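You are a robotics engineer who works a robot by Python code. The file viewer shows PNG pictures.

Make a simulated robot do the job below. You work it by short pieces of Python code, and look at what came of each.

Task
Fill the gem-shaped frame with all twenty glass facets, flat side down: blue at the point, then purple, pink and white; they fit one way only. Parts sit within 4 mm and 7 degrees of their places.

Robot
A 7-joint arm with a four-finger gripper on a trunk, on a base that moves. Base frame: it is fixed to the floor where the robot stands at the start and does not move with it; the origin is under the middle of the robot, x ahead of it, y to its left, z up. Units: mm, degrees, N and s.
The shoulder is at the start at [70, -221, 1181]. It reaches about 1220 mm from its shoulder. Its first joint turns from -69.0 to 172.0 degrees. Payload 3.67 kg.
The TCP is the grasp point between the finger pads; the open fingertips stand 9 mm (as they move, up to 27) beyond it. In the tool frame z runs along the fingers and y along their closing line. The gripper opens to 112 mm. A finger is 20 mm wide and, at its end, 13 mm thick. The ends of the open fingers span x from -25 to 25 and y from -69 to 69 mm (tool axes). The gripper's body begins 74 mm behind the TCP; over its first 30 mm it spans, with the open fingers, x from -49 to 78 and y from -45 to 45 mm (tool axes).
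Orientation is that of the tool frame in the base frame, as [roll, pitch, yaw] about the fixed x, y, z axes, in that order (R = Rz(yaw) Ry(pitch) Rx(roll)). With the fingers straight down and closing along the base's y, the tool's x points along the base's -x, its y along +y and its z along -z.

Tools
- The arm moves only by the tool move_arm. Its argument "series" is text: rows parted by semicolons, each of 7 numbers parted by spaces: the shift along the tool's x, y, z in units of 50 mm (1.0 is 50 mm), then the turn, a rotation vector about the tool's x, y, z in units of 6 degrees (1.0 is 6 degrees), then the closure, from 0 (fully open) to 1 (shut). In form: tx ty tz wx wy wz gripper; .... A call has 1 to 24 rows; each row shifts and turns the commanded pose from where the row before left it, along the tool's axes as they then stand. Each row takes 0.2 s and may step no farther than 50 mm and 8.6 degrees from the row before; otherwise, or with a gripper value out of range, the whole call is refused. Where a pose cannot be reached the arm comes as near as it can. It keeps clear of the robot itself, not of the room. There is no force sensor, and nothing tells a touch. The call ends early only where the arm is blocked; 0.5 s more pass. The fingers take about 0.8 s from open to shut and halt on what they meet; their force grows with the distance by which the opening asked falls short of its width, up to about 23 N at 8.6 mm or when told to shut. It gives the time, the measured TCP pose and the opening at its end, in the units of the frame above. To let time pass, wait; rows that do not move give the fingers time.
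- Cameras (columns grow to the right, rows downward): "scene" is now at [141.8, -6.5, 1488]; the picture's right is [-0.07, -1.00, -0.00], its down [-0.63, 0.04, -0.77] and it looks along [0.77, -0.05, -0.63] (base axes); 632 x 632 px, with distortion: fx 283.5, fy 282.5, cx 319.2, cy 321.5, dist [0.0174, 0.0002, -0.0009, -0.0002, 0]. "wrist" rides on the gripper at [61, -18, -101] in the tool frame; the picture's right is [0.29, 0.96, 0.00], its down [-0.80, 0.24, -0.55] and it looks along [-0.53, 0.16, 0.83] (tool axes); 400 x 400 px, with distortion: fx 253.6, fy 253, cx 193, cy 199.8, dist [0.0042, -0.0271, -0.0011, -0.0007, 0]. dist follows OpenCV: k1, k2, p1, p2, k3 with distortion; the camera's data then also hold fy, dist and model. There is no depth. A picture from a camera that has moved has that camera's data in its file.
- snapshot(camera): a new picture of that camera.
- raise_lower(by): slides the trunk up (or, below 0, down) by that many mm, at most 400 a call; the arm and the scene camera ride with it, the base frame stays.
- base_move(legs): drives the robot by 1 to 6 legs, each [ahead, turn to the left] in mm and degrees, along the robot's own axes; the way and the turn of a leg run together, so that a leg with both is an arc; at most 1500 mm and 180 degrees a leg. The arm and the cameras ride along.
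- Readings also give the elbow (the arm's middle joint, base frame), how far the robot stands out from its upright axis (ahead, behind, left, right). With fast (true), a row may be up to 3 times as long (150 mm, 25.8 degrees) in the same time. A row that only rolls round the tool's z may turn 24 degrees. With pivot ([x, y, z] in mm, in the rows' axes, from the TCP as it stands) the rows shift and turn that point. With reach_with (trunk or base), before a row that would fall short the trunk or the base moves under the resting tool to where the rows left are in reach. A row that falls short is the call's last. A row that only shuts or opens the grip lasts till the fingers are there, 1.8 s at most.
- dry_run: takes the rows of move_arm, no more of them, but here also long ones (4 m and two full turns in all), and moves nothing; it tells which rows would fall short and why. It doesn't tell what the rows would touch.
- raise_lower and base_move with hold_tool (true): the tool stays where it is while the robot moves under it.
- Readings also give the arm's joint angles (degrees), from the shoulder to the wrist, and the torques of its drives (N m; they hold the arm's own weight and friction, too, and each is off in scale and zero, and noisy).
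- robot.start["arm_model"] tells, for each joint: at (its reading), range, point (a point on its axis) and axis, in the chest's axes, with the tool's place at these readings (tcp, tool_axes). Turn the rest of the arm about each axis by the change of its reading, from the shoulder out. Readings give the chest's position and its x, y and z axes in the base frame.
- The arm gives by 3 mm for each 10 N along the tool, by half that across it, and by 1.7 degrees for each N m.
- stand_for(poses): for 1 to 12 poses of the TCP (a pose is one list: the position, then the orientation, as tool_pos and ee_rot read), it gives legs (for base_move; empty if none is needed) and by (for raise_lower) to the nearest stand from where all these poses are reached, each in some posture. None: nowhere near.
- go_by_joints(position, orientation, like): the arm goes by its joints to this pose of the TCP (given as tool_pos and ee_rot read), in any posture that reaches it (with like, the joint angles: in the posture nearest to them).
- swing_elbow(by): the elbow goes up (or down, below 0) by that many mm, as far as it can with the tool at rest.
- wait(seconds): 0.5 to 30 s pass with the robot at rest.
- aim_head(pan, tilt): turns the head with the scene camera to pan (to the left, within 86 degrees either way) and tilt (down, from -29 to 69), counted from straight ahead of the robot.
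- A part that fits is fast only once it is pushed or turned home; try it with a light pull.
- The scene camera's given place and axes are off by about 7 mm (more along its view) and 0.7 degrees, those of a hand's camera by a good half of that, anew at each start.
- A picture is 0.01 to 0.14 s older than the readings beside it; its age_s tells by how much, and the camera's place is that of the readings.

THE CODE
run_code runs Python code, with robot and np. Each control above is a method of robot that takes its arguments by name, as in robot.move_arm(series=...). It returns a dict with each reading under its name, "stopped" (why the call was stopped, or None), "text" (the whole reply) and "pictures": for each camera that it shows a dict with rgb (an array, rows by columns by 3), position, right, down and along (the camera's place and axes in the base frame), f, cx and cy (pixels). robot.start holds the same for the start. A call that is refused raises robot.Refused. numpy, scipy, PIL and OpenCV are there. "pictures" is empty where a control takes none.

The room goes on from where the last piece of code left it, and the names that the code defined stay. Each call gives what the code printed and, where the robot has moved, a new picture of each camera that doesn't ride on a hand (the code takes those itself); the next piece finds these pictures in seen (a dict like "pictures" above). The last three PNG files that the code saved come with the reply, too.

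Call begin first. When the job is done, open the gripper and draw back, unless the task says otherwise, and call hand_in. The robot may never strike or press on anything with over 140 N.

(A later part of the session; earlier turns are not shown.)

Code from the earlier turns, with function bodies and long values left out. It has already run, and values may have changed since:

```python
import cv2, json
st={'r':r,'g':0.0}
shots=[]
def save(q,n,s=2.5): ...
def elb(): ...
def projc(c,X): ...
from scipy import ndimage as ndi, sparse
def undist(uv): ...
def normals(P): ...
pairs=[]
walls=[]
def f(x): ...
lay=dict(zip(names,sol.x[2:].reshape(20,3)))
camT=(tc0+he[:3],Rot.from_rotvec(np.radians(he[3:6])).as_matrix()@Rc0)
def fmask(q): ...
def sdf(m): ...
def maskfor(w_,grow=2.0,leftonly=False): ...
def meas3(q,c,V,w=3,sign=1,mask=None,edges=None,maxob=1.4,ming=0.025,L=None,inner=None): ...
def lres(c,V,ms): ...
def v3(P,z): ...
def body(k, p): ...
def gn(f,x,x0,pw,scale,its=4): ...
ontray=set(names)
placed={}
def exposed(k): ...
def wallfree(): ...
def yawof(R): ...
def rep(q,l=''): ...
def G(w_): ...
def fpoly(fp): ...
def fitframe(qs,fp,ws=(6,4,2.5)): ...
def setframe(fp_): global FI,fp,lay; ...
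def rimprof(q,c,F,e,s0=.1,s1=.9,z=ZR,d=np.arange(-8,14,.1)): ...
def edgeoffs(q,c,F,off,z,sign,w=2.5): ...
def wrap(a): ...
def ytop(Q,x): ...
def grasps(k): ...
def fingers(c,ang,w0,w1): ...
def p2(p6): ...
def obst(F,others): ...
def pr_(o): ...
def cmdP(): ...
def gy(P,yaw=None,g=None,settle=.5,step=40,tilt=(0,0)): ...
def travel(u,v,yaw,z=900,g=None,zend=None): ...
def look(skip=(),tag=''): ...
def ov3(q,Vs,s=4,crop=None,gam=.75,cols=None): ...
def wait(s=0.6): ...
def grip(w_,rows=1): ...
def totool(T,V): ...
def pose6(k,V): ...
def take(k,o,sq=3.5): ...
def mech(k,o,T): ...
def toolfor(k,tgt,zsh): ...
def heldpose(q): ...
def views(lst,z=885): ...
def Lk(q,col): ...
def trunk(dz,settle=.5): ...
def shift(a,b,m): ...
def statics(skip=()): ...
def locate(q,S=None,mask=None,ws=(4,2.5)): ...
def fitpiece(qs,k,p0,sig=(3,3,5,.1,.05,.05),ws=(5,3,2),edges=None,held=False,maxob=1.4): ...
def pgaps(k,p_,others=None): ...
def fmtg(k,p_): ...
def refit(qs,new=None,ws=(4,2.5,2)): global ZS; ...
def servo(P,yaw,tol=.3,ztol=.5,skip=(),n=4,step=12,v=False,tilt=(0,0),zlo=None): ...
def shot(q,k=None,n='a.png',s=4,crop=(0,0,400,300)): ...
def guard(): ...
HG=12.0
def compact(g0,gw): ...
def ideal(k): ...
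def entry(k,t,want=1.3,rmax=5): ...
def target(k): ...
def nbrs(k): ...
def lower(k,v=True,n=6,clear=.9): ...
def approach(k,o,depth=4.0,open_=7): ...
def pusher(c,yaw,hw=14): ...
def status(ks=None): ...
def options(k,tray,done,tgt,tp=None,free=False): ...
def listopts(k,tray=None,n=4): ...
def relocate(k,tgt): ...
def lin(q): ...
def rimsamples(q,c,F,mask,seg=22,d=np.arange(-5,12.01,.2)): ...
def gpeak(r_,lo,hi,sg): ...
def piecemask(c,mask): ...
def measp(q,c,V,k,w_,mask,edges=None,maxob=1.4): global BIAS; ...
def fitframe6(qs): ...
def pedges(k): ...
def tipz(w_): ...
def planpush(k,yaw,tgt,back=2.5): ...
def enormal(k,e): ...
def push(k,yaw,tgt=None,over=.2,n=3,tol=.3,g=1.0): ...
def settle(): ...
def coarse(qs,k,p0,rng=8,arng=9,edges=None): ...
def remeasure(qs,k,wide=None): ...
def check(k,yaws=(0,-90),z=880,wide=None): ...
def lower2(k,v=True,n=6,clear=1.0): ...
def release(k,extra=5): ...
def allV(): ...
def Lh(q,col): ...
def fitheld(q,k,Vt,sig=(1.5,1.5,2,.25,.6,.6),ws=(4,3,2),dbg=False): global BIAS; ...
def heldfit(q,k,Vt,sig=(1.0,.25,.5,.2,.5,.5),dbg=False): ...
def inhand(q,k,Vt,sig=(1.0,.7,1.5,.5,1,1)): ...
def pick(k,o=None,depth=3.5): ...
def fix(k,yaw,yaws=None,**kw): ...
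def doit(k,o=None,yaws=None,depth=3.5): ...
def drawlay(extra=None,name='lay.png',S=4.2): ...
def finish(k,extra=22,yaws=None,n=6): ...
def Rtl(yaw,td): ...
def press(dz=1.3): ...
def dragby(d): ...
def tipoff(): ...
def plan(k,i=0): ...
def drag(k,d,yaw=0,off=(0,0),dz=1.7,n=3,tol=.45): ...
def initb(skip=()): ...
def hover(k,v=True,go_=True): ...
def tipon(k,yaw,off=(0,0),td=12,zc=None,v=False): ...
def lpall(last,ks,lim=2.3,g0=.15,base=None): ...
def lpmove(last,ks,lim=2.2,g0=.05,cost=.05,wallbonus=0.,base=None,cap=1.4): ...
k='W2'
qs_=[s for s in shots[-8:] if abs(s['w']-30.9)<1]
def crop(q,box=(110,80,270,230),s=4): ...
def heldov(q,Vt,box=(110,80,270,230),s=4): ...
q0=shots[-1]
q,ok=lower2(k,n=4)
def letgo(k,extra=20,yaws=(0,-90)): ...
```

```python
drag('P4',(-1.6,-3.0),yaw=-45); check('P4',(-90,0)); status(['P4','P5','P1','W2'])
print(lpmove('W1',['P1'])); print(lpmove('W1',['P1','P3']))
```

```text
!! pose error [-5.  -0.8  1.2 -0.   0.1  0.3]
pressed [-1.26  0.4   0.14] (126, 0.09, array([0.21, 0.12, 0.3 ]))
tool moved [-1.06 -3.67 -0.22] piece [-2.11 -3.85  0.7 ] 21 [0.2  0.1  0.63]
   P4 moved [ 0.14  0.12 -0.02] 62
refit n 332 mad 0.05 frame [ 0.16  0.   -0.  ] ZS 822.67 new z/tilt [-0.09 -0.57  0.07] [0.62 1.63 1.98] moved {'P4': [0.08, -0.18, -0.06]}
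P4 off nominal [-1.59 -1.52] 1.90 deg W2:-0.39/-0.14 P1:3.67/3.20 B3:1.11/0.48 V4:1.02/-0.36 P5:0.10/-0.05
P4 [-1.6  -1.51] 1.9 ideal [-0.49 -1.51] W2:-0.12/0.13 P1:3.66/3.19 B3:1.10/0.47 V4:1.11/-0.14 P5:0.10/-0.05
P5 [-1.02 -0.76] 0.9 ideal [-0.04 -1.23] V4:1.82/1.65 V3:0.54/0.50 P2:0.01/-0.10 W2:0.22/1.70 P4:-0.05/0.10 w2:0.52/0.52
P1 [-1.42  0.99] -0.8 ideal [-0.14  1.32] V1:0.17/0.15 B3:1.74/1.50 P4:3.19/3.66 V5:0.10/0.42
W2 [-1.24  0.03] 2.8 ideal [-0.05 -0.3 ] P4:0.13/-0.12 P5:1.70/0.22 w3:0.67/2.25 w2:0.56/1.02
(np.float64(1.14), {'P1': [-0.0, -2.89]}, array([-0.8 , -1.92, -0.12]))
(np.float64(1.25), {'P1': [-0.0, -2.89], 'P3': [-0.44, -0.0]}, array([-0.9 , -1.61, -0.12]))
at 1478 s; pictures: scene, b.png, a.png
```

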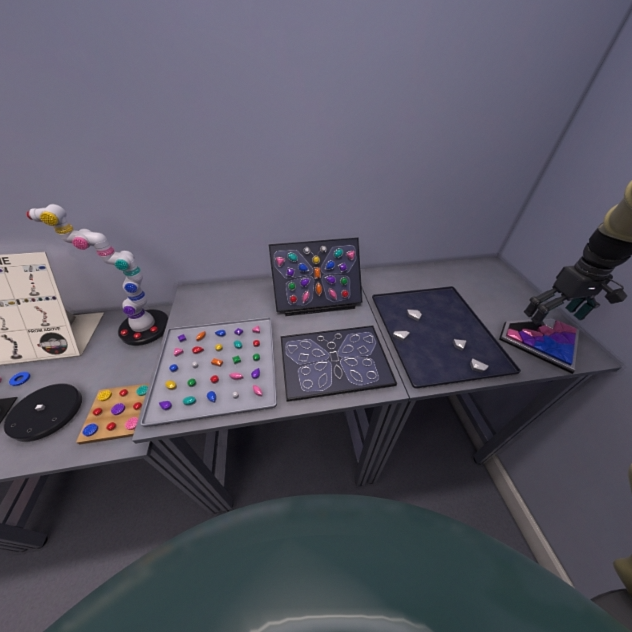

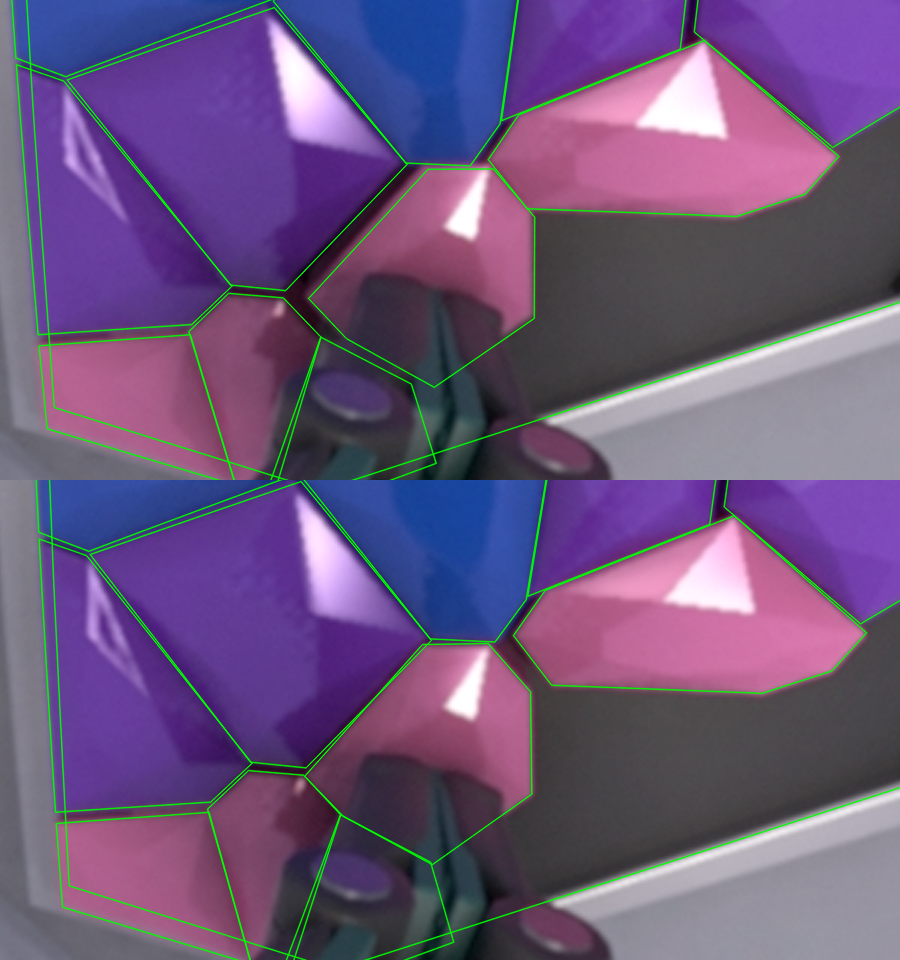

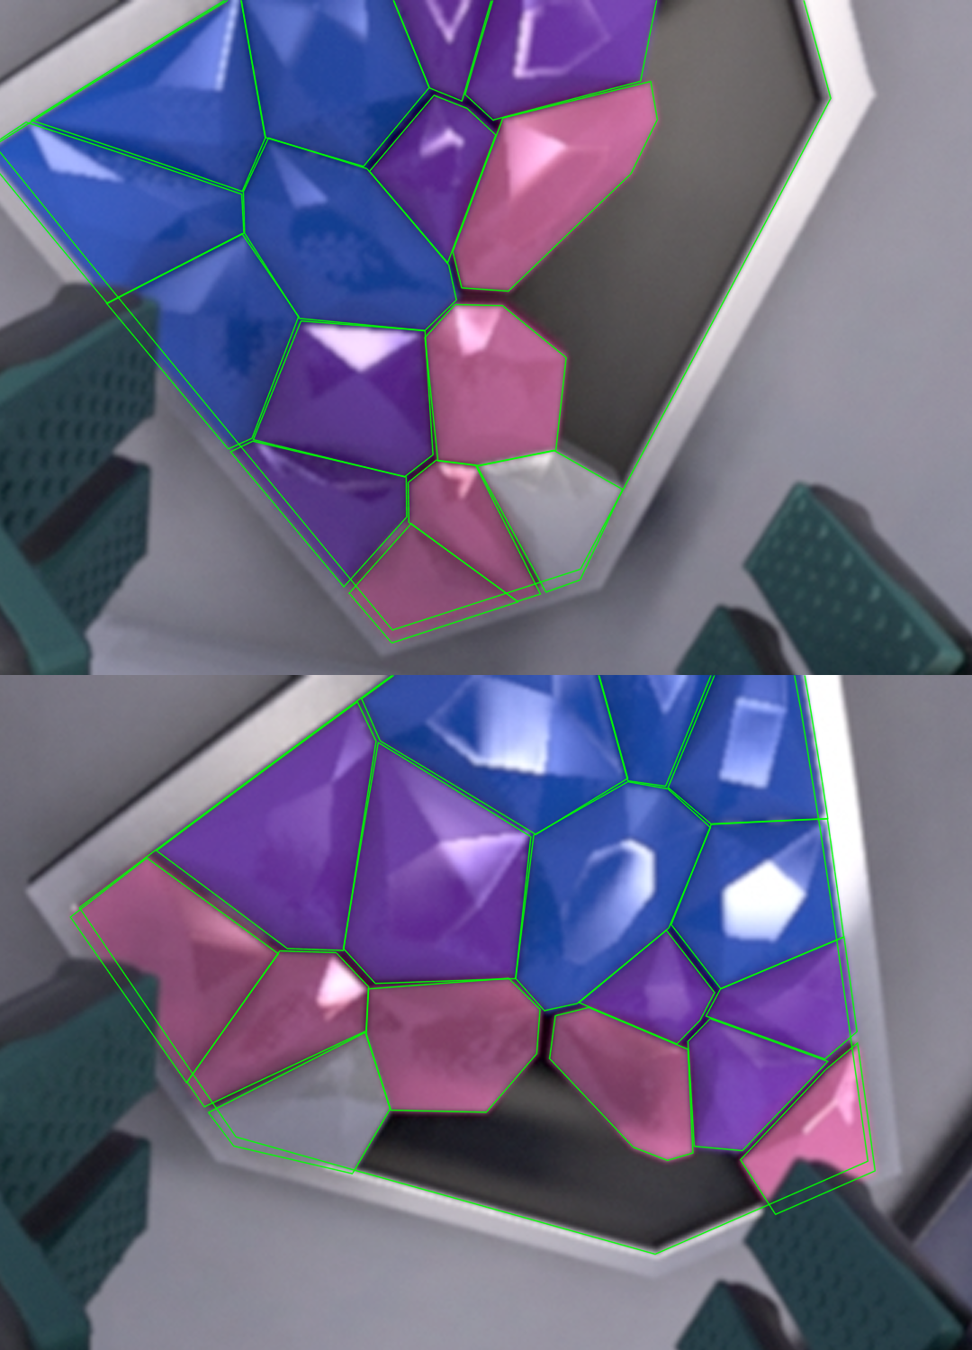

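```python
drag('P1',(0.0,-2.3),yaw=-25); check('P1',(0,-90)); status(['P1','P4','V5','V1','P3'])
t=lay['W1']+[-.8,-.5,0]; en=entry('W1',t); print((en-lay['W1']).round(2),fmtg('W1',en))
```

```text
!! pose error [-3.7  0.8 -2.5 -0.1  0.3  0.1]
!! pose error [-3.6 -0.3 -3.5 -0.1  0.3  0.1]
pressed [ 0.24 -0.16 -0.26] (84, 0.05, array([0.15, 0.08, 0.24]))
tool moved [ 0.18 -2.87  0.12] piece [ 0.51 -2.99  0.29] 14 [0.11 0.24 0.47]
!! pose error [-4.7 -0.3 -0.1 -0.3 -0.1  0.1]
   P1 moved [-0.02  0.01 -0.59] 72
refit n 368 mad 0.05 frame [0.09 0.14 0.  ] ZS 822.67 new z/tilt [ 0.33 -0.39 -0.4 ] [0.92 2.31 2.68] moved {'P1': [-0.23, 0.21, -0.07]}
P1 off nominal [-1.25 -1.92] -1.22 deg V1:0.57/0.71 B3:0.48/0.29 P4:0.51/1.08 V5:2.58/3.09
P1 [-1.25 -1.92] -1.2 ideal [ 0.03 -1.59] V1:0.57/0.71 B3:0.31/0.14 P4:0.50/1.07 V5:2.58/3.09
P4 [-1.65 -1.66] 2.1 ideal [-0.54 -1.66] W2:-0.10/0.03 P1:1.07/0.50 B3:1.08/0.45 V4:1.16/-0.14 P5:0.09/-0.11
V5 [-2.67 -0.55] -0.4 ideal [-1.37  0.12] P3:1.23/1.56 V2:0.26/0.32 V1:1.64/1.59 P1:3.09/2.58
V1 [-1.13 -1.85] -1.0 ideal [-0.15 -1.45] V2:0.86/0.81 B2:1.44/1.50 B3:-0.02/-0.04 P1:0.71/0.57 V5:1.59/1.64
P3 [-0.7 -0.5] 0.1 ideal [0.69 0.57] V2:2.50/2.55 V5:1.56/1.23 w4:1.21/1.33 w0:0.14/0.25
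[-0.85 -1.5   0.  ] P3:1.12/1.20 V5:2.47/2.55 P1:1.28/1.14 w4:1.92/2.00 w3:1.17/1.21
at 1494 s; pictures: scene, b.png, a.png
```

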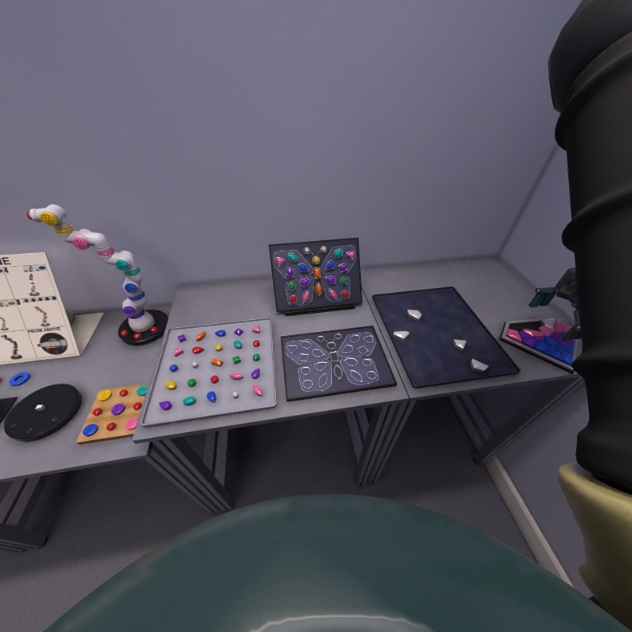

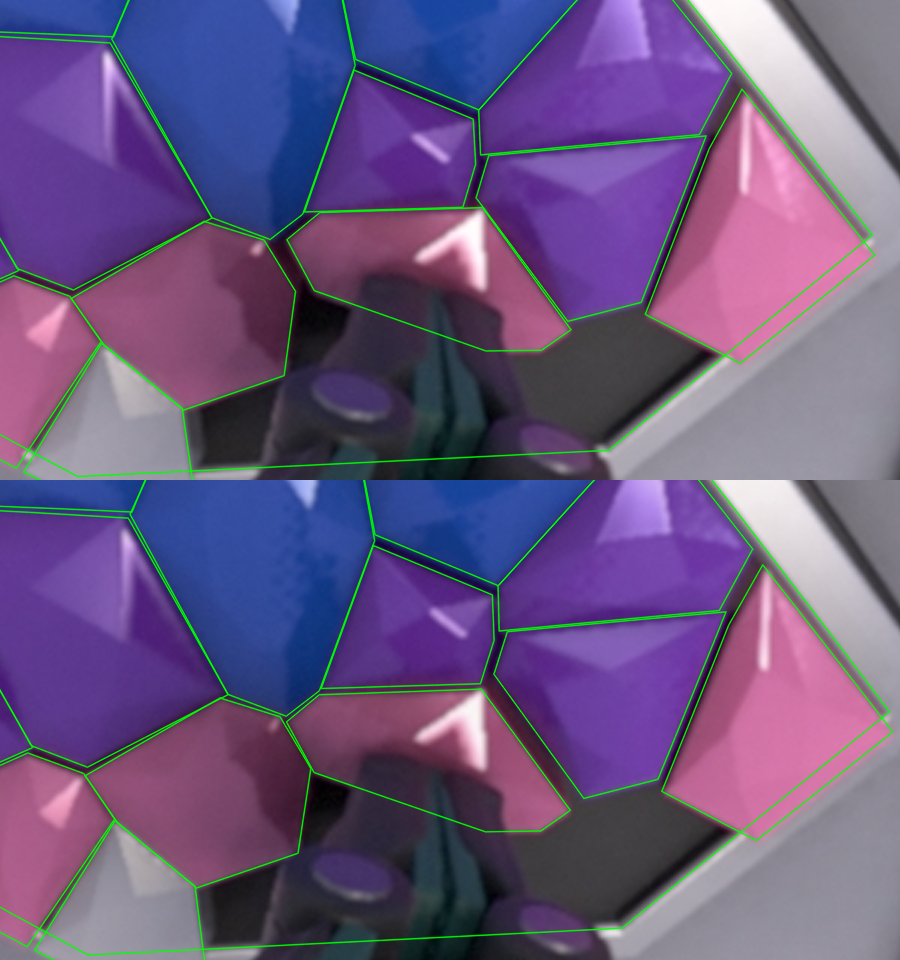

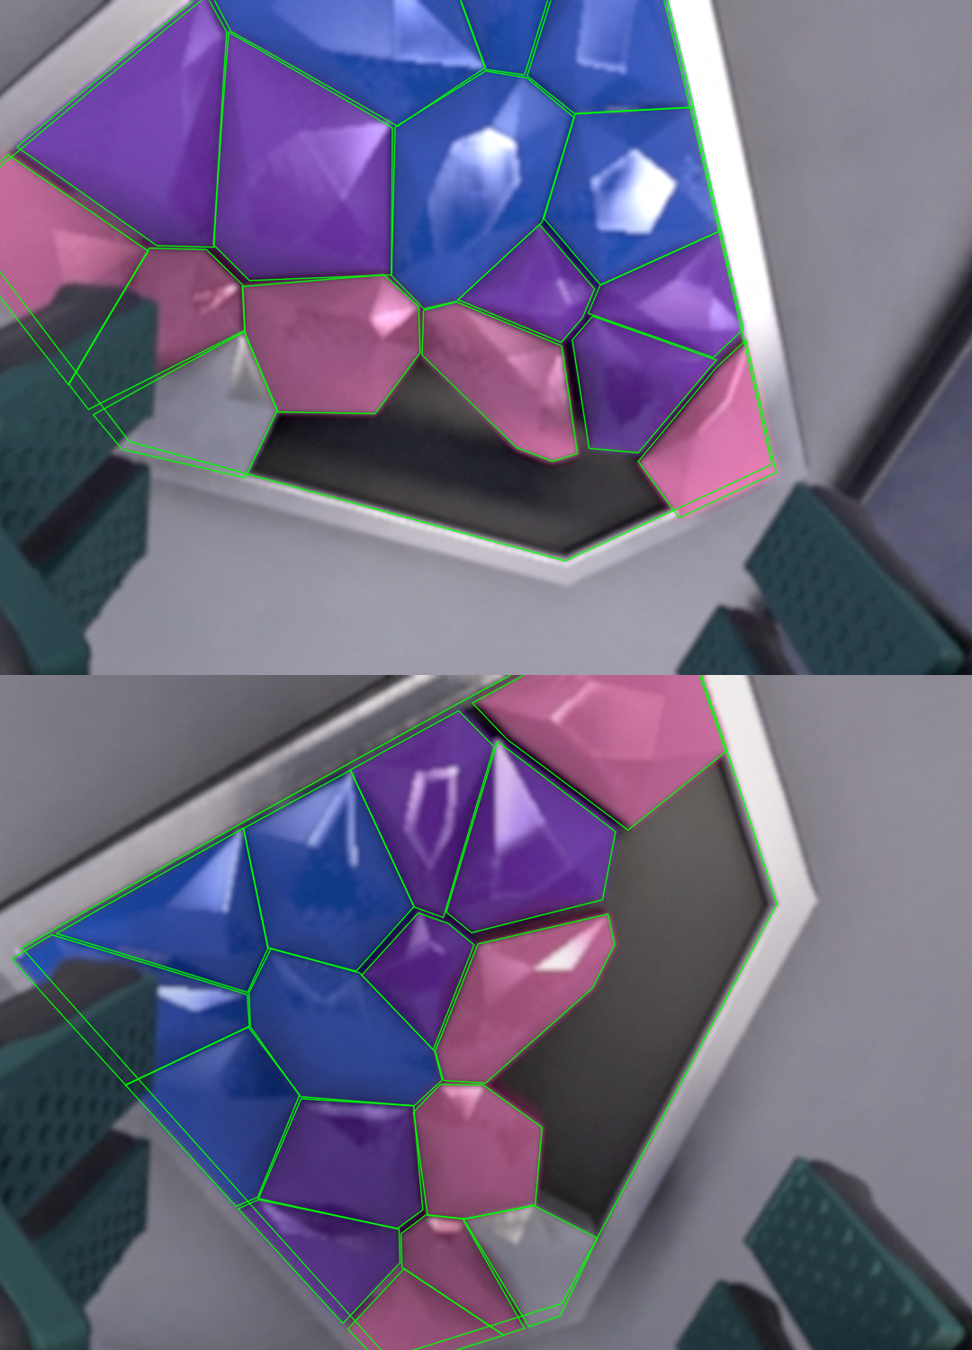

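```python
def target(k):
    en=st.get('fen',{}).get(k); t=st.get('force',{}).get(k); t=ideal(k) if t is None else t
    return (t,entry(k,t)) if en is None else (en,en)
k='W1'; st['fen']={k:lay[k]+[-.65,-1.5,0]}; t,en=target(k); print(fmtg(k,en)); o=options(k,ontray,{j:p2(v) for j,v in placed.items()},t)[0]
pick(k,o); qh=shots[-1]; q=hover(k,v=True); print('elbow',elb().round(0))
save(np.hstack([heldov(qh,st['held'][1]),heldov(q,st['held'][1])]),'a.png',1)
save(ov3(q,allV()+[body(k,heldpose(q))],3,(0,0,400,300)),'b.png',.8)
```

```text
P3:1.28/1.37 V5:2.67/2.75 P1:1.44/1.31 w4:1.78/1.87 w3:0.96/1.00
   W1 e 0 pad w 31.0 m 12.6 pm 4.0 span 32.8 off -9.0 cl 20.0 tin 61.5 h 14.0 y0 42.6 y1 -42.4 sc 9.7
!! pose error [-4.5  0.1 -3.3 -0.1  0.1  0.2]
!! pose error [-4.1 -0.7 -3.  -0.1  0.1  0.2]
W1 moved [ 0.16 -0.05 -0.02] 85 0.05 | !! pose error [-3.7 -0.7 -2.9 -0.1  0.1  0.3]
!! pose error [-3.5 -0.5 -3.4 -0.1  0.1  0.3]
at grasp [ 0.48  0.35 -0.05] (77, 0.06)
closed w 31.1 of 31.0 shift [0.04 0.58 0.22] 79 0.08 [0.06 0.07 0.25]
!! pose error [-4.5  1.3 -1.6 -0.1  0.1  0.3]
lifted w 30.7 slip [ 0.29  0.07  0.08 -0.46  0.41  0.08] 65 0.08 [0.25 0.11 0.3  0.37 0.88 0.48] shoulder z in tool 22.84
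in hand vs grasp model [ 0.5  -0.1   0.15 -0.14  0.11  0.17] 65 0.11 [0.15 0.07 0.24] | at closing [ 0.44 -0.13  0.02]
target [-0.65 -1.5 ] P3:1.28/1.37 V5:2.67/2.75 P1:1.44/1.31 w4:1.78/1.87 w3:0.96/1.00 | entry [-0.65 -1.5 ] P3:1.28/1.37 V5:2.67/2.75 P1:1.44/1.31 w4:1.78/1.87 w3:0.96/1.00
!! pose error [-4.3 -2.1 -4.3  0.1  0.2  0.4]
bias [2.72 1.37 1.97]
!! pose error [-3.2 -0.6 -3.5  0.1  0.2  0.2]
   servo [ 736.1 -628.5  862.2] [-0.64  1.24 -0.39] -0.13 n 10 mad 0.15 [0.22 0.43 0.44]
   servo [ 736.1 -628.5  862.2] [ 0.19  0.46 -0.51] -0.11 n 29 mad 0.13 [0.17 0.21 0.43]
slip [ 0.56 -0.04 -0.02 -0.56  0.67  1.57] 65 {'F': 5, 'V5': 3, 'P3': 18, 'P4': 2, 'W2': 1} w 30.7
elbow [ 572. -331. 1425.]
at 1517 s; pictures: scene, h.png, a.png, b.png
```

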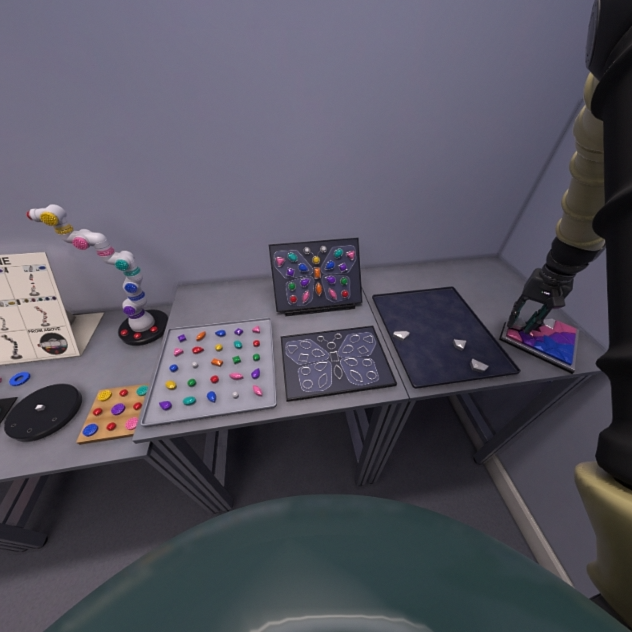

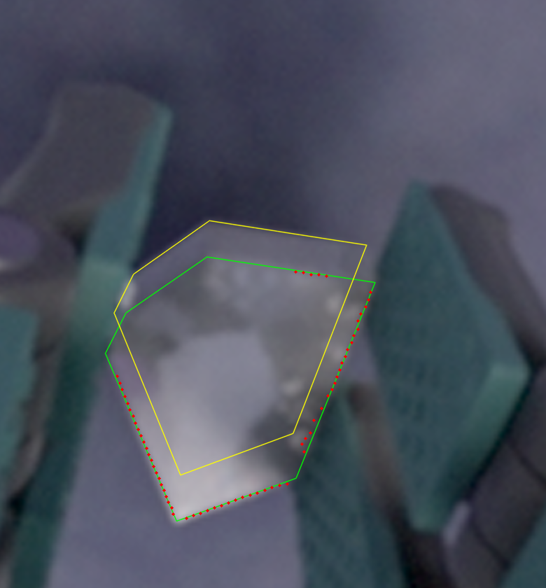

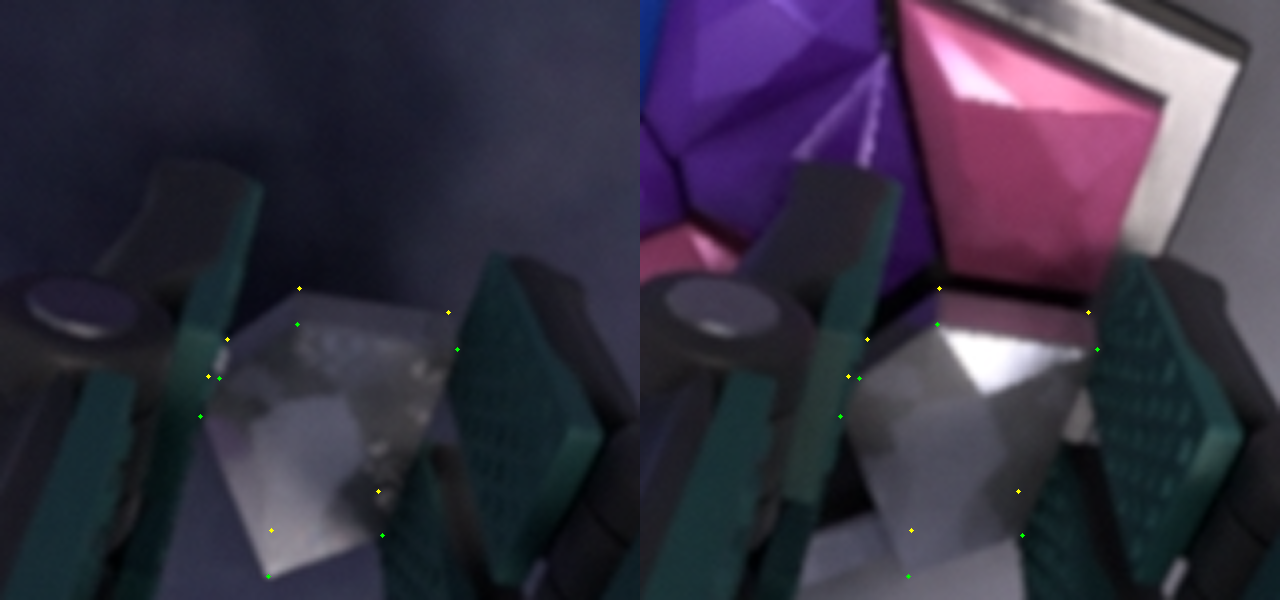

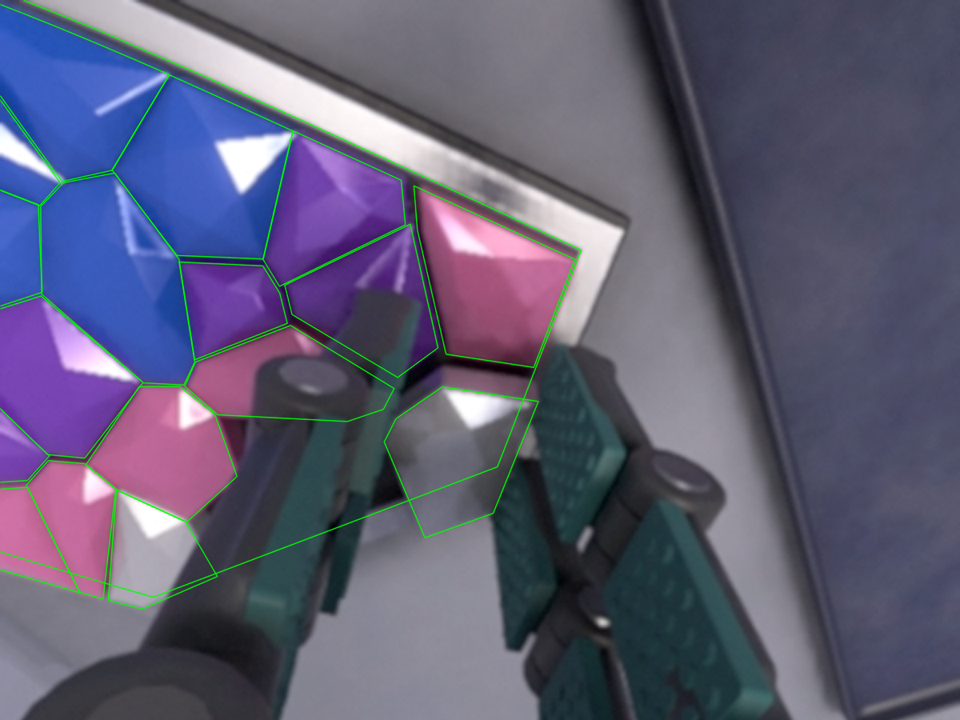

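```python
class Auto(list): pass
NB={(a,e):j for (a,e,j,f) in pairs}; NB.update({(a,e):'w' for a,e,w_ in walls})
def seamedges(c,V,k,obmax=-.03):
    nn=normals(V[:,:2]); ob=((c[0][:2]-(V[:,:2]+np.roll(V[:,:2],-1,0))/2)*nn).sum(1)/(c[0][2]-V[:,2]); out=[]
    g,lab=pgaps(k,p2(placed[k]),{j:v for j,v in placed.items() if j!=k}) if k in placed else ([],[])
    for e in range(len(V)):
        j=NB.get((k,e))
        if j is None or ob[e]>obmax or (j!='w' and j not in placed): continue
        if j=='w':
            if k[0]!='W': out.append(e)
        elif j[0]!=k[0] or (j in lab and min(a for a,l in zip(g,lab) if l==j)>1.2): out.append(e)
    return out
def test(q):
    im=cv2.resize(q['rgb'],None,fx=3,fy=3,interpolation=cv2.INTER_CUBIC); mk=q.get('mask',maskfor(q['w']))
    for k in placed:
        V=body(k,placed[k]); ed=seamedges(q['c'],V,k)
        ms=meas3(q,q['c'],V,2.5,1,mk,ed,L=Lk(q,k[0]) if k[0]!='W' else None)
        for m in ms:
            r=lres(q['c'],V,[m]); print('%s.%d>%s n%d %.2f(%.2f)'%(k,m[0],NB[(k,m[0])],len(r),np.median(r),np.median(abs(r-np.median(r)))),end='; ')
            for p_ in m[2]: cv2.circle(im,tuple(np.round((p_+.5)*3-.5).astype(int)),1,(0,255,0),-1)
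    print('\n'); return im[:800]
save(np.hstack([test(q_)[:,100:1100] for q_ in st['qs']]),'a.png',.95); save(test(q),'b.png',.9)
```

```text
B5.1>w n12 -2.04(0.22); B1.0>V4 n25 -0.37(0.08); B1.4>V3 n2 -0.40(0.01); B3.0>V4 n22 -0.41(0.18); B3.1>P4 n7 -0.69(0.12); B3.2>P1 n5 -0.64(0.03); B3.3>V1 n19 -0.45(0.18); B2.0>w n18 -1.87(0.23); B2.4>V2 n20 -0.41(0.05); V1.3>P1 n19 -0.91(0.09); V1.4>V5 n5 -0.05(0.04); V2.3>P3 n6 0.33(0.05); V2.4>w n16 -1.26(0.13); V4.3>P5 n7 -0.11(0.03); V4.4>P4 n24 -1.62(0.18); V3.1>w n32 0.45(0.21); V3.2>P2 n21 -0.08(0.10); V3.3>P5 n8 -0.68(0.05); V5.1>P3 n20 0.22(0.06); P3.3>w n17 0.82(0.05); P3.4>w n25 0.13(0.04); P2.0>w n10 0.93(0.03); P2.1>w n11 -0.18(0.05); P5.4>W2 n15 -1.17(0.06); P4.0>W2 n14 -1.27(0.18); P1.6>V5 n20 -0.27(0.06); 

B4.3>w n7 -0.75(0.02); B4.4>w n2 -0.59(0.27); B5.1>w n35 -0.45(0.06); B1.3>w n22 -0.07(0.09); B1.4>V3 n4 -0.47(0.02); B3.0>V4 n4 -0.50(0.17); B3.1>P4 n7 -0.78(0.10); B2.0>w n19 -1.03(0.08); B2.3>V1 n14 -0.53(0.07); V1.2>B3 n17 -1.04(0.13); V1.3>P1 n18 -0.88(0.08); V2.0>B2 n21 -1.13(0.08); V2.4>w n18 0.15(0.03); V4.3>P5 n6 -0.17(0.01); V3.1>w n30 0.08(0.07); V3.2>P2 n18 -0.29(0.06); V5.1>P3 n22 0.87(0.11); V5.3>V1 n5 -1.18(0.07); V5.4>P1 n22 -0.84(0.13); P3.3>w n8 0.16(0.06); P3.4>w n4 -0.25(0.03); P2.0>w n12 0.22(0.07); P2.1>w n23 -0.27(0.09); P5.1>V3 n7 -0.99(0.08); P5.3>w n4 0.14(0.06); P4.0>W2 n13 -1.29(0.20); P4.5>V4 n21 -0.59(0.15); P1.1>B3 n5 -0.67(0.04); W2.3>P5 n26 -1.02(0.24); 

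B1.0>V4 n5 0.57(0.02); B3.0>V4 n17 -1.34(0.18); B2.3>V1 n15 -0.23(0.07); V1.2>B3 n18 -1.70(0.05); V1.3>P1 n18 -0.74(0.16); V2.0>B2 n22 -1.77(0.11); V4.3>P5 n6 -0.81(0.02); V3.2>P2 n2 -0.65(0.02); V5.3>V1 n5 -1.65(0.04); V5.4>P1 n6 -0.93(0.16); P3.0>V2 n7 -2.55(0.05); P3.1>V5 n22 -2.43(0.08); P3.3>w n21 0.79(0.59); P2.1>w n11 -0.84(0.06); P5.1>V3 n7 -1.40(0.00); P5.3>w n3 -0.28(0.00); P4.0>W2 n10 -2.51(0.08); P4.5>V4 n8 -0.89(0.05); W2.3>P5 n26 -1.24(0.27);
at 1517 s; pictures: a.png, b.png
```

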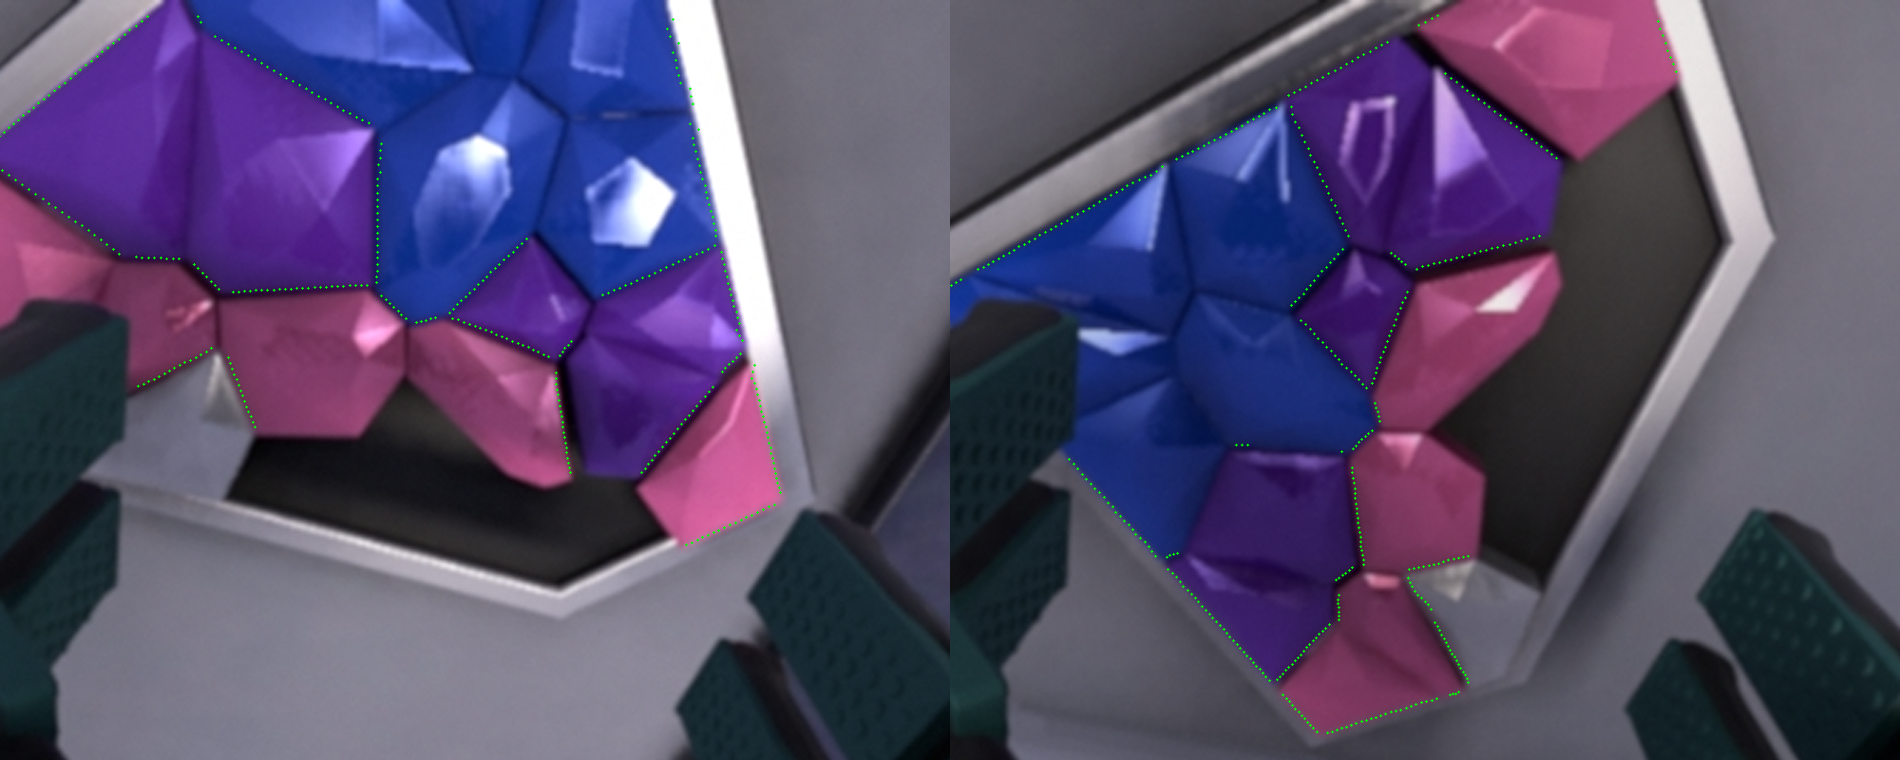

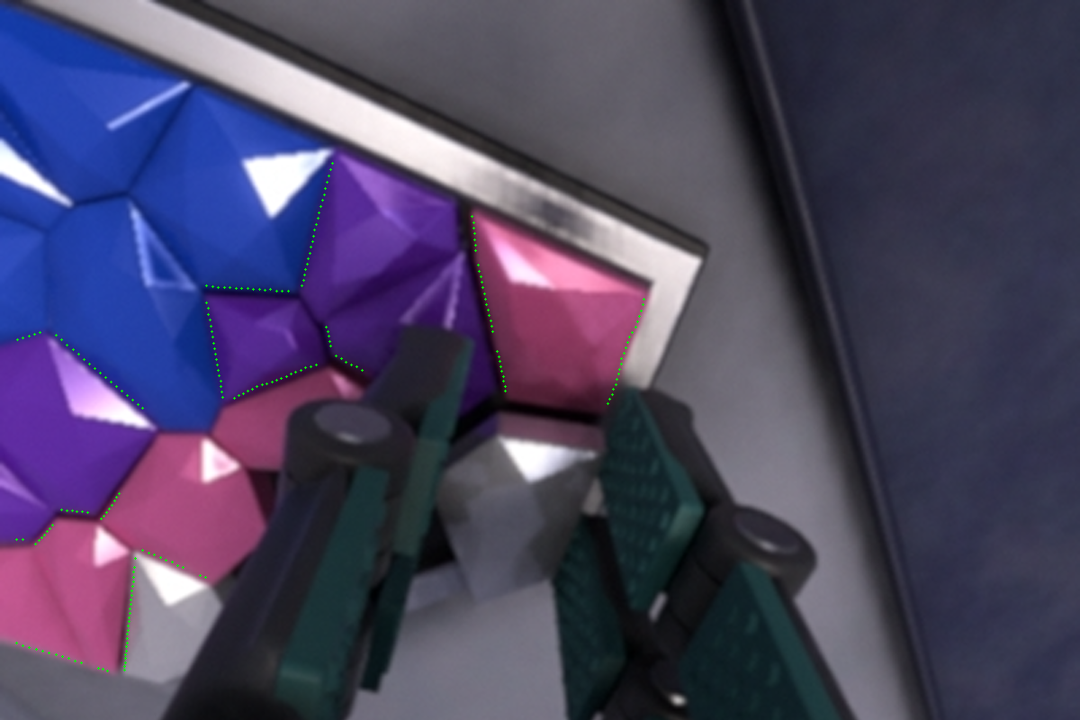

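```python
from scipy.special import ndtr
def linrgb(q):
    if 'lrgb' not in q: q['lrgb']=(q['rgb'].astype(np.float32)/255)**2.2
    return q['lrgb']
DD=np.arange(-3.3,3.31,.2); X0=np.arange(-1.6,1.61,.08); GG=np.r_[np.arange(0,2,.15),np.arange(2,4.1,.3)]
def seamfit(pr,sg,x0s=X0):
    x0,g=[a.ravel() for a in np.meshgrid(x0s,GG)]
    F1=ndtr(-(DD[None]-x0[:,None]+g[:,None]/2)/sg); F2=ndtr((DD[None]-x0[:,None]-g[:,None]/2)/sg); Dk=(1-F1-F2)*.06
    W=np.exp(-.5*(DD/2.6)**2); A=np.stack([F1+Dk,F2+Dk],-1)*W[None,:,None]; y=pr*W[:,None]
    H=np.einsum('nij,nik->njk',A,A)+1e-6*np.eye(2); b=np.einsum('nij,ic->njc',A,y); co=np.linalg.solve(H,b); ss=(y**2).sum()-np.einsum('njc,njc->n',co,b)
    i=ss.argmin(); dof=max(ss[i],1e-3*(y**2).sum()*.3)/4; p_=np.exp(-.5*(ss-ss[i])/dof); p_/=p_.sum(); m=p_@x0
    return m,p_@g,np.sqrt(p_@(x0-m)**2+.01),ss[i]
def seams(q,c,mask,skip=(),sp=.95,poses=None):
    poses=placed if poses is None else poses; L=linrgb(q); out=[]; PP={k:body(k,p_) for k,p_ in poses.items()}
    for k,e,j,f in pairs:
        if k>j or k not in poses or j not in poses or k in skip or j in skip: continue
        Pk,Pj=PP[k],PP[j]; A=(Pk[e]+Pj[(f+1)%len(Pj)])/2; B_=(Pk[(e+1)%len(Pk)]+Pj[f])/2; ln=np.linalg.norm(B_-A)
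        if ln<6: continue
        t=(B_-A)/ln; n=np.array([t[1],-t[0],0]); m=min(3,ln*.3); ns=max(1,int(round((ln-2*m)/9))); ed=np.linspace(m,ln-m,ns+1)
        for s0,s1 in zip(ed[:-1],ed[1:]):
            s=np.linspace(s0,s1,12); X=A+s[:,None,None]*t+DD[None,:,None]*n; uv=projc(c,X)
            ok=((uv>1)&(uv<398)).all((1,2))
            if ok.sum()<6: continue
            ok&=~ndi.map_coordinates(mask,[uv[...,1],uv[...,0]],order=0,mode='nearest').any(1)
            Xm=A+(s[ok].mean() if ok.any() else 0)*t
            if ok.sum()<6 or np.linalg.norm(Xm[:2]-c[0][:2])>1.3*(c[0][2]-Xm[2]): continue
            pr=np.stack([np.median(ndi.map_coordinates(L[...,ch],[uv[ok][...,1],uv[ok][...,0]],order=1),0) for ch in range(3)],-1)
            u0=projc(c,np.array([Xm,Xm+t*.1,Xm+n*.1])); tt=(u0[1]-u0[0])/np.linalg.norm(u0[1]-u0[0]); nn=(u0[2]-u0[0])*10; sc=abs(nn[0]*tt[1]-nn[1]*tt[0])
            x0,g,sd_,ss=seamfit(pr,sp/sc)
            if sd_>.45 or abs(x0)>1.45: continue
            uvm=projc(c,np.array([Xm+n*x0])); gm_=(Pj[f]+Pj[(f+1)%len(Pj)]-Pk[e]-Pk[(e+1)%len(Pk)])@n/2
            out.append(dict(k=k,e=e,j=j,f=f,V=np.array([A,B_]),ray=undist(uvm),uv=uvm[0],x0=x0,g=g,sd=sd_,gm=gm_,sc=sc,n=n,X=Xm+n*x0,ss=ss))
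    return out
import time
for q_ in st['qs']+[q]:
    t0=time.time(); S=seams(q_,q_['c'],q_.get('mask',maskfor(q_['w']))); print(len(S),'%.2fs'%(time.time()-t0),'rms %.2f'%np.sqrt(np.mean([s['x0']**2 for s in S])))
    print('; '.join('%s|%s %.2f±%.2f g%.1f/%.1f'%(s['k'],s['j'],s['x0'],s['sd'],s['g'],s['gm']) for s in S))
```

```text
42 0.45s rms 0.36
B1|V4 -0.23±0.32 g0.3/0.5; B1|V4 -0.06±0.27 g0.3/0.5; B1|V4 0.11±0.38 g0.4/0.5; B1|B3 -0.01±0.21 g0.3/0.2; B2|B5 0.46±0.21 g0.6/-0.0; B2|B3 0.27±0.19 g0.7/0.0; B2|B3 0.18±0.18 g0.6/0.0; B2|V1 -0.16±0.14 g1.9/1.5; B2|V2 -0.26±0.34 g0.6/0.0; B2|V2 -0.19±0.36 g0.5/0.0; B3|V4 0.32±0.17 g1.0/0.3; B3|V4 0.17±0.17 g1.0/0.3; B3|P4 0.03±0.19 g1.7/0.8; B3|P1 -0.03±0.17 g0.9/0.2; B3|V1 -0.16±0.37 g0.5/-0.0; B3|V1 -0.32±0.31 g0.5/-0.0; B3|B5 0.08±0.28 g1.0/0.4; B3|B4 -0.03±0.30 g0.2/0.3; B4|B5 0.11±0.42 g0.7/0.6; P1|V1 -0.05±0.18 g1.9/0.6; P1|V1 -0.04±0.15 g2.0/0.6; P1|P4 0.06±0.13 g0.8/0.8; P1|V5 0.07±0.28 g3.5/2.8; P1|V5 -1.21±0.37 g1.3/2.8; P2|V3 -0.32±0.45 g1.0/2.4; P2|V3 -0.03±0.15 g2.2/2.4; P3|V2 -0.73±0.13 g3.7/2.5; P3|V5 -0.67±0.11 g2.6/1.4; P3|V5 -0.70±0.11 g2.6/1.4; P3|V5 -0.71±0.11 g2.6/1.4; P4|W2 -0.00±0.16 g0.8/-0.0; P4|W2 -0.16±0.28 g0.5/-0.0; P4|V4 0.42±0.14 g1.4/0.5; P4|V4 0.39±0.13 g1.7/0.5; P4|V4 0.40±0.13 g1.9/0.5; P4|P5 0.25±0.13 g1.2/-0.0; P5|V4 -0.23±0.12 g3.1/1.9; P5|V3 0.07±0.13 g1.3/0.5; P5|W2 -0.08±0.16 g1.5/0.9; P5|W2 0.19±0.38 g1.3/0.9; V1|V5 0.33±0.13 g2.2/1.6; V2|V5 -0.42±0.29 g0.7/0.3
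48 0.45s rms 0.48
B1|V4 -0.27±0.43 g0.5/0.5; B1|V4 0.07±0.38 g0.5/0.5; B1|B3 0.51±0.31 g0.1/0.2; B1|B4 -0.46±0.24 g0.7/-0.1; B1|B4 -0.64±0.26 g0.4/-0.1; B1|V3 0.24±0.20 g1.2/0.8; B2|B5 0.18±0.23 g0.6/-0.0; B2|B3 0.17±0.20 g0.6/0.0; B2|B3 -0.02±0.16 g0.6/0.0; B2|V1 -0.02±0.14 g1.9/1.5; B2|V2 -0.22±0.43 g0.6/0.0; B3|V4 0.48±0.22 g1.3/0.3; B3|V4 0.40±0.24 g1.2/0.3; B3|P4 -0.17±0.16 g0.9/0.8; B3|P1 0.32±0.20 g0.7/0.2; B3|V1 -0.48±0.43 g0.4/-0.0; B3|B5 0.06±0.19 g1.0/0.4; B3|B4 -0.42±0.29 g0.2/0.3; B4|B5 -1.05±0.43 g0.9/0.6; P1|V1 -0.03±0.18 g1.6/0.6; P1|V1 -0.01±0.16 g1.7/0.6; P1|P4 0.26±0.27 g1.3/0.8; P1|V5 0.13±0.13 g3.7/2.8; P1|V5 0.12±0.15 g3.6/2.8; P1|V5 0.10±0.16 g3.6/2.8; P2|V3 -0.28±0.35 g1.0/2.4; P2|V3 -0.12±0.18 g1.9/2.4; P3|V2 -0.63±0.16 g3.6/2.5; P3|V5 -0.58±0.25 g2.5/1.4; P3|V5 -0.66±0.13 g2.5/1.4; P3|V5 -0.68±0.13 g2.5/1.4; P4|W2 -0.09±0.20 g0.5/-0.0; P4|W2 -0.08±0.28 g0.7/-0.0; P4|V4 0.19±0.24 g1.5/0.5; P4|V4 0.33±0.17 g1.7/0.5; P4|V4 0.31±0.15 g2.1/0.5; P4|P5 0.53±0.23 g1.6/-0.0; P5|V4 -0.28±0.13 g3.2/1.9; P5|V3 0.02±0.16 g1.4/0.5; P5|W2 -0.07±0.16 g2.4/0.9; P5|W2 0.02±0.23 g1.7/0.9; P5|W2 0.28±0.44 g1.3/0.9; P5|W2 0.12±0.32 g1.1/0.9; V1|V5 0.32±0.12 g2.2/1.6; V2|V5 1.22±0.32 g2.7/0.3; V3|V4 1.03±0.44 g0.5/0.1; V3|V4 1.16±0.30 g0.6/0.1; V3|V4 -1.23±0.30 g1.4/0.1
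31 0.38s rms 0.40
B1|V4 -0.23±0.35 g0.3/0.5; B1|B3 -0.30±0.36 g0.1/0.2; B1|B3 -0.43±0.41 g0.1/0.2; B2|B5 -0.27±0.24 g0.5/-0.0; B2|B3 0.25±0.30 g0.7/0.0; B2|B3 -0.05±0.35 g0.5/0.0; B2|V1 0.03±0.14 g1.8/1.5; B2|V2 0.37±0.33 g0.5/0.0; B3|V4 0.25±0.22 g0.7/0.3; B3|V4 0.61±0.19 g0.3/0.3; B3|V1 0.31±0.39 g0.5/-0.0; B3|B5 -0.06±0.14 g0.9/0.4; P1|V1 -0.09±0.20 g1.6/0.6; P1|V1 0.00±0.22 g1.7/0.6; P2|P5 0.12±0.31 g0.3/-0.1; P2|P5 -0.58±0.41 g0.2/-0.1; P3|V2 -0.87±0.15 g3.6/2.5; P3|V5 -0.82±0.21 g2.5/1.4; P4|W2 -0.30±0.18 g0.3/-0.0; P4|W2 -0.32±0.16 g0.2/-0.0; P4|V4 0.00±0.12 g1.8/0.5; P4|P5 0.49±0.29 g0.5/-0.0; P5|V4 0.01±0.13 g2.6/1.9; P5|V3 -0.29±0.13 g1.2/0.5; P5|W2 0.18±0.13 g1.9/0.9; P5|W2 0.27±0.12 g1.5/0.9; P5|W2 0.33±0.15 g1.2/0.9; P5|W2 0.40±0.24 g1.0/0.9; V1|V2 0.43±0.30 g1.2/0.8; V1|V5 0.67±0.13 g1.9/1.6; V3|V4 -0.74±0.29 g0.4/0.1
at 1517 s; pictures: none, as the robot has not moved
```

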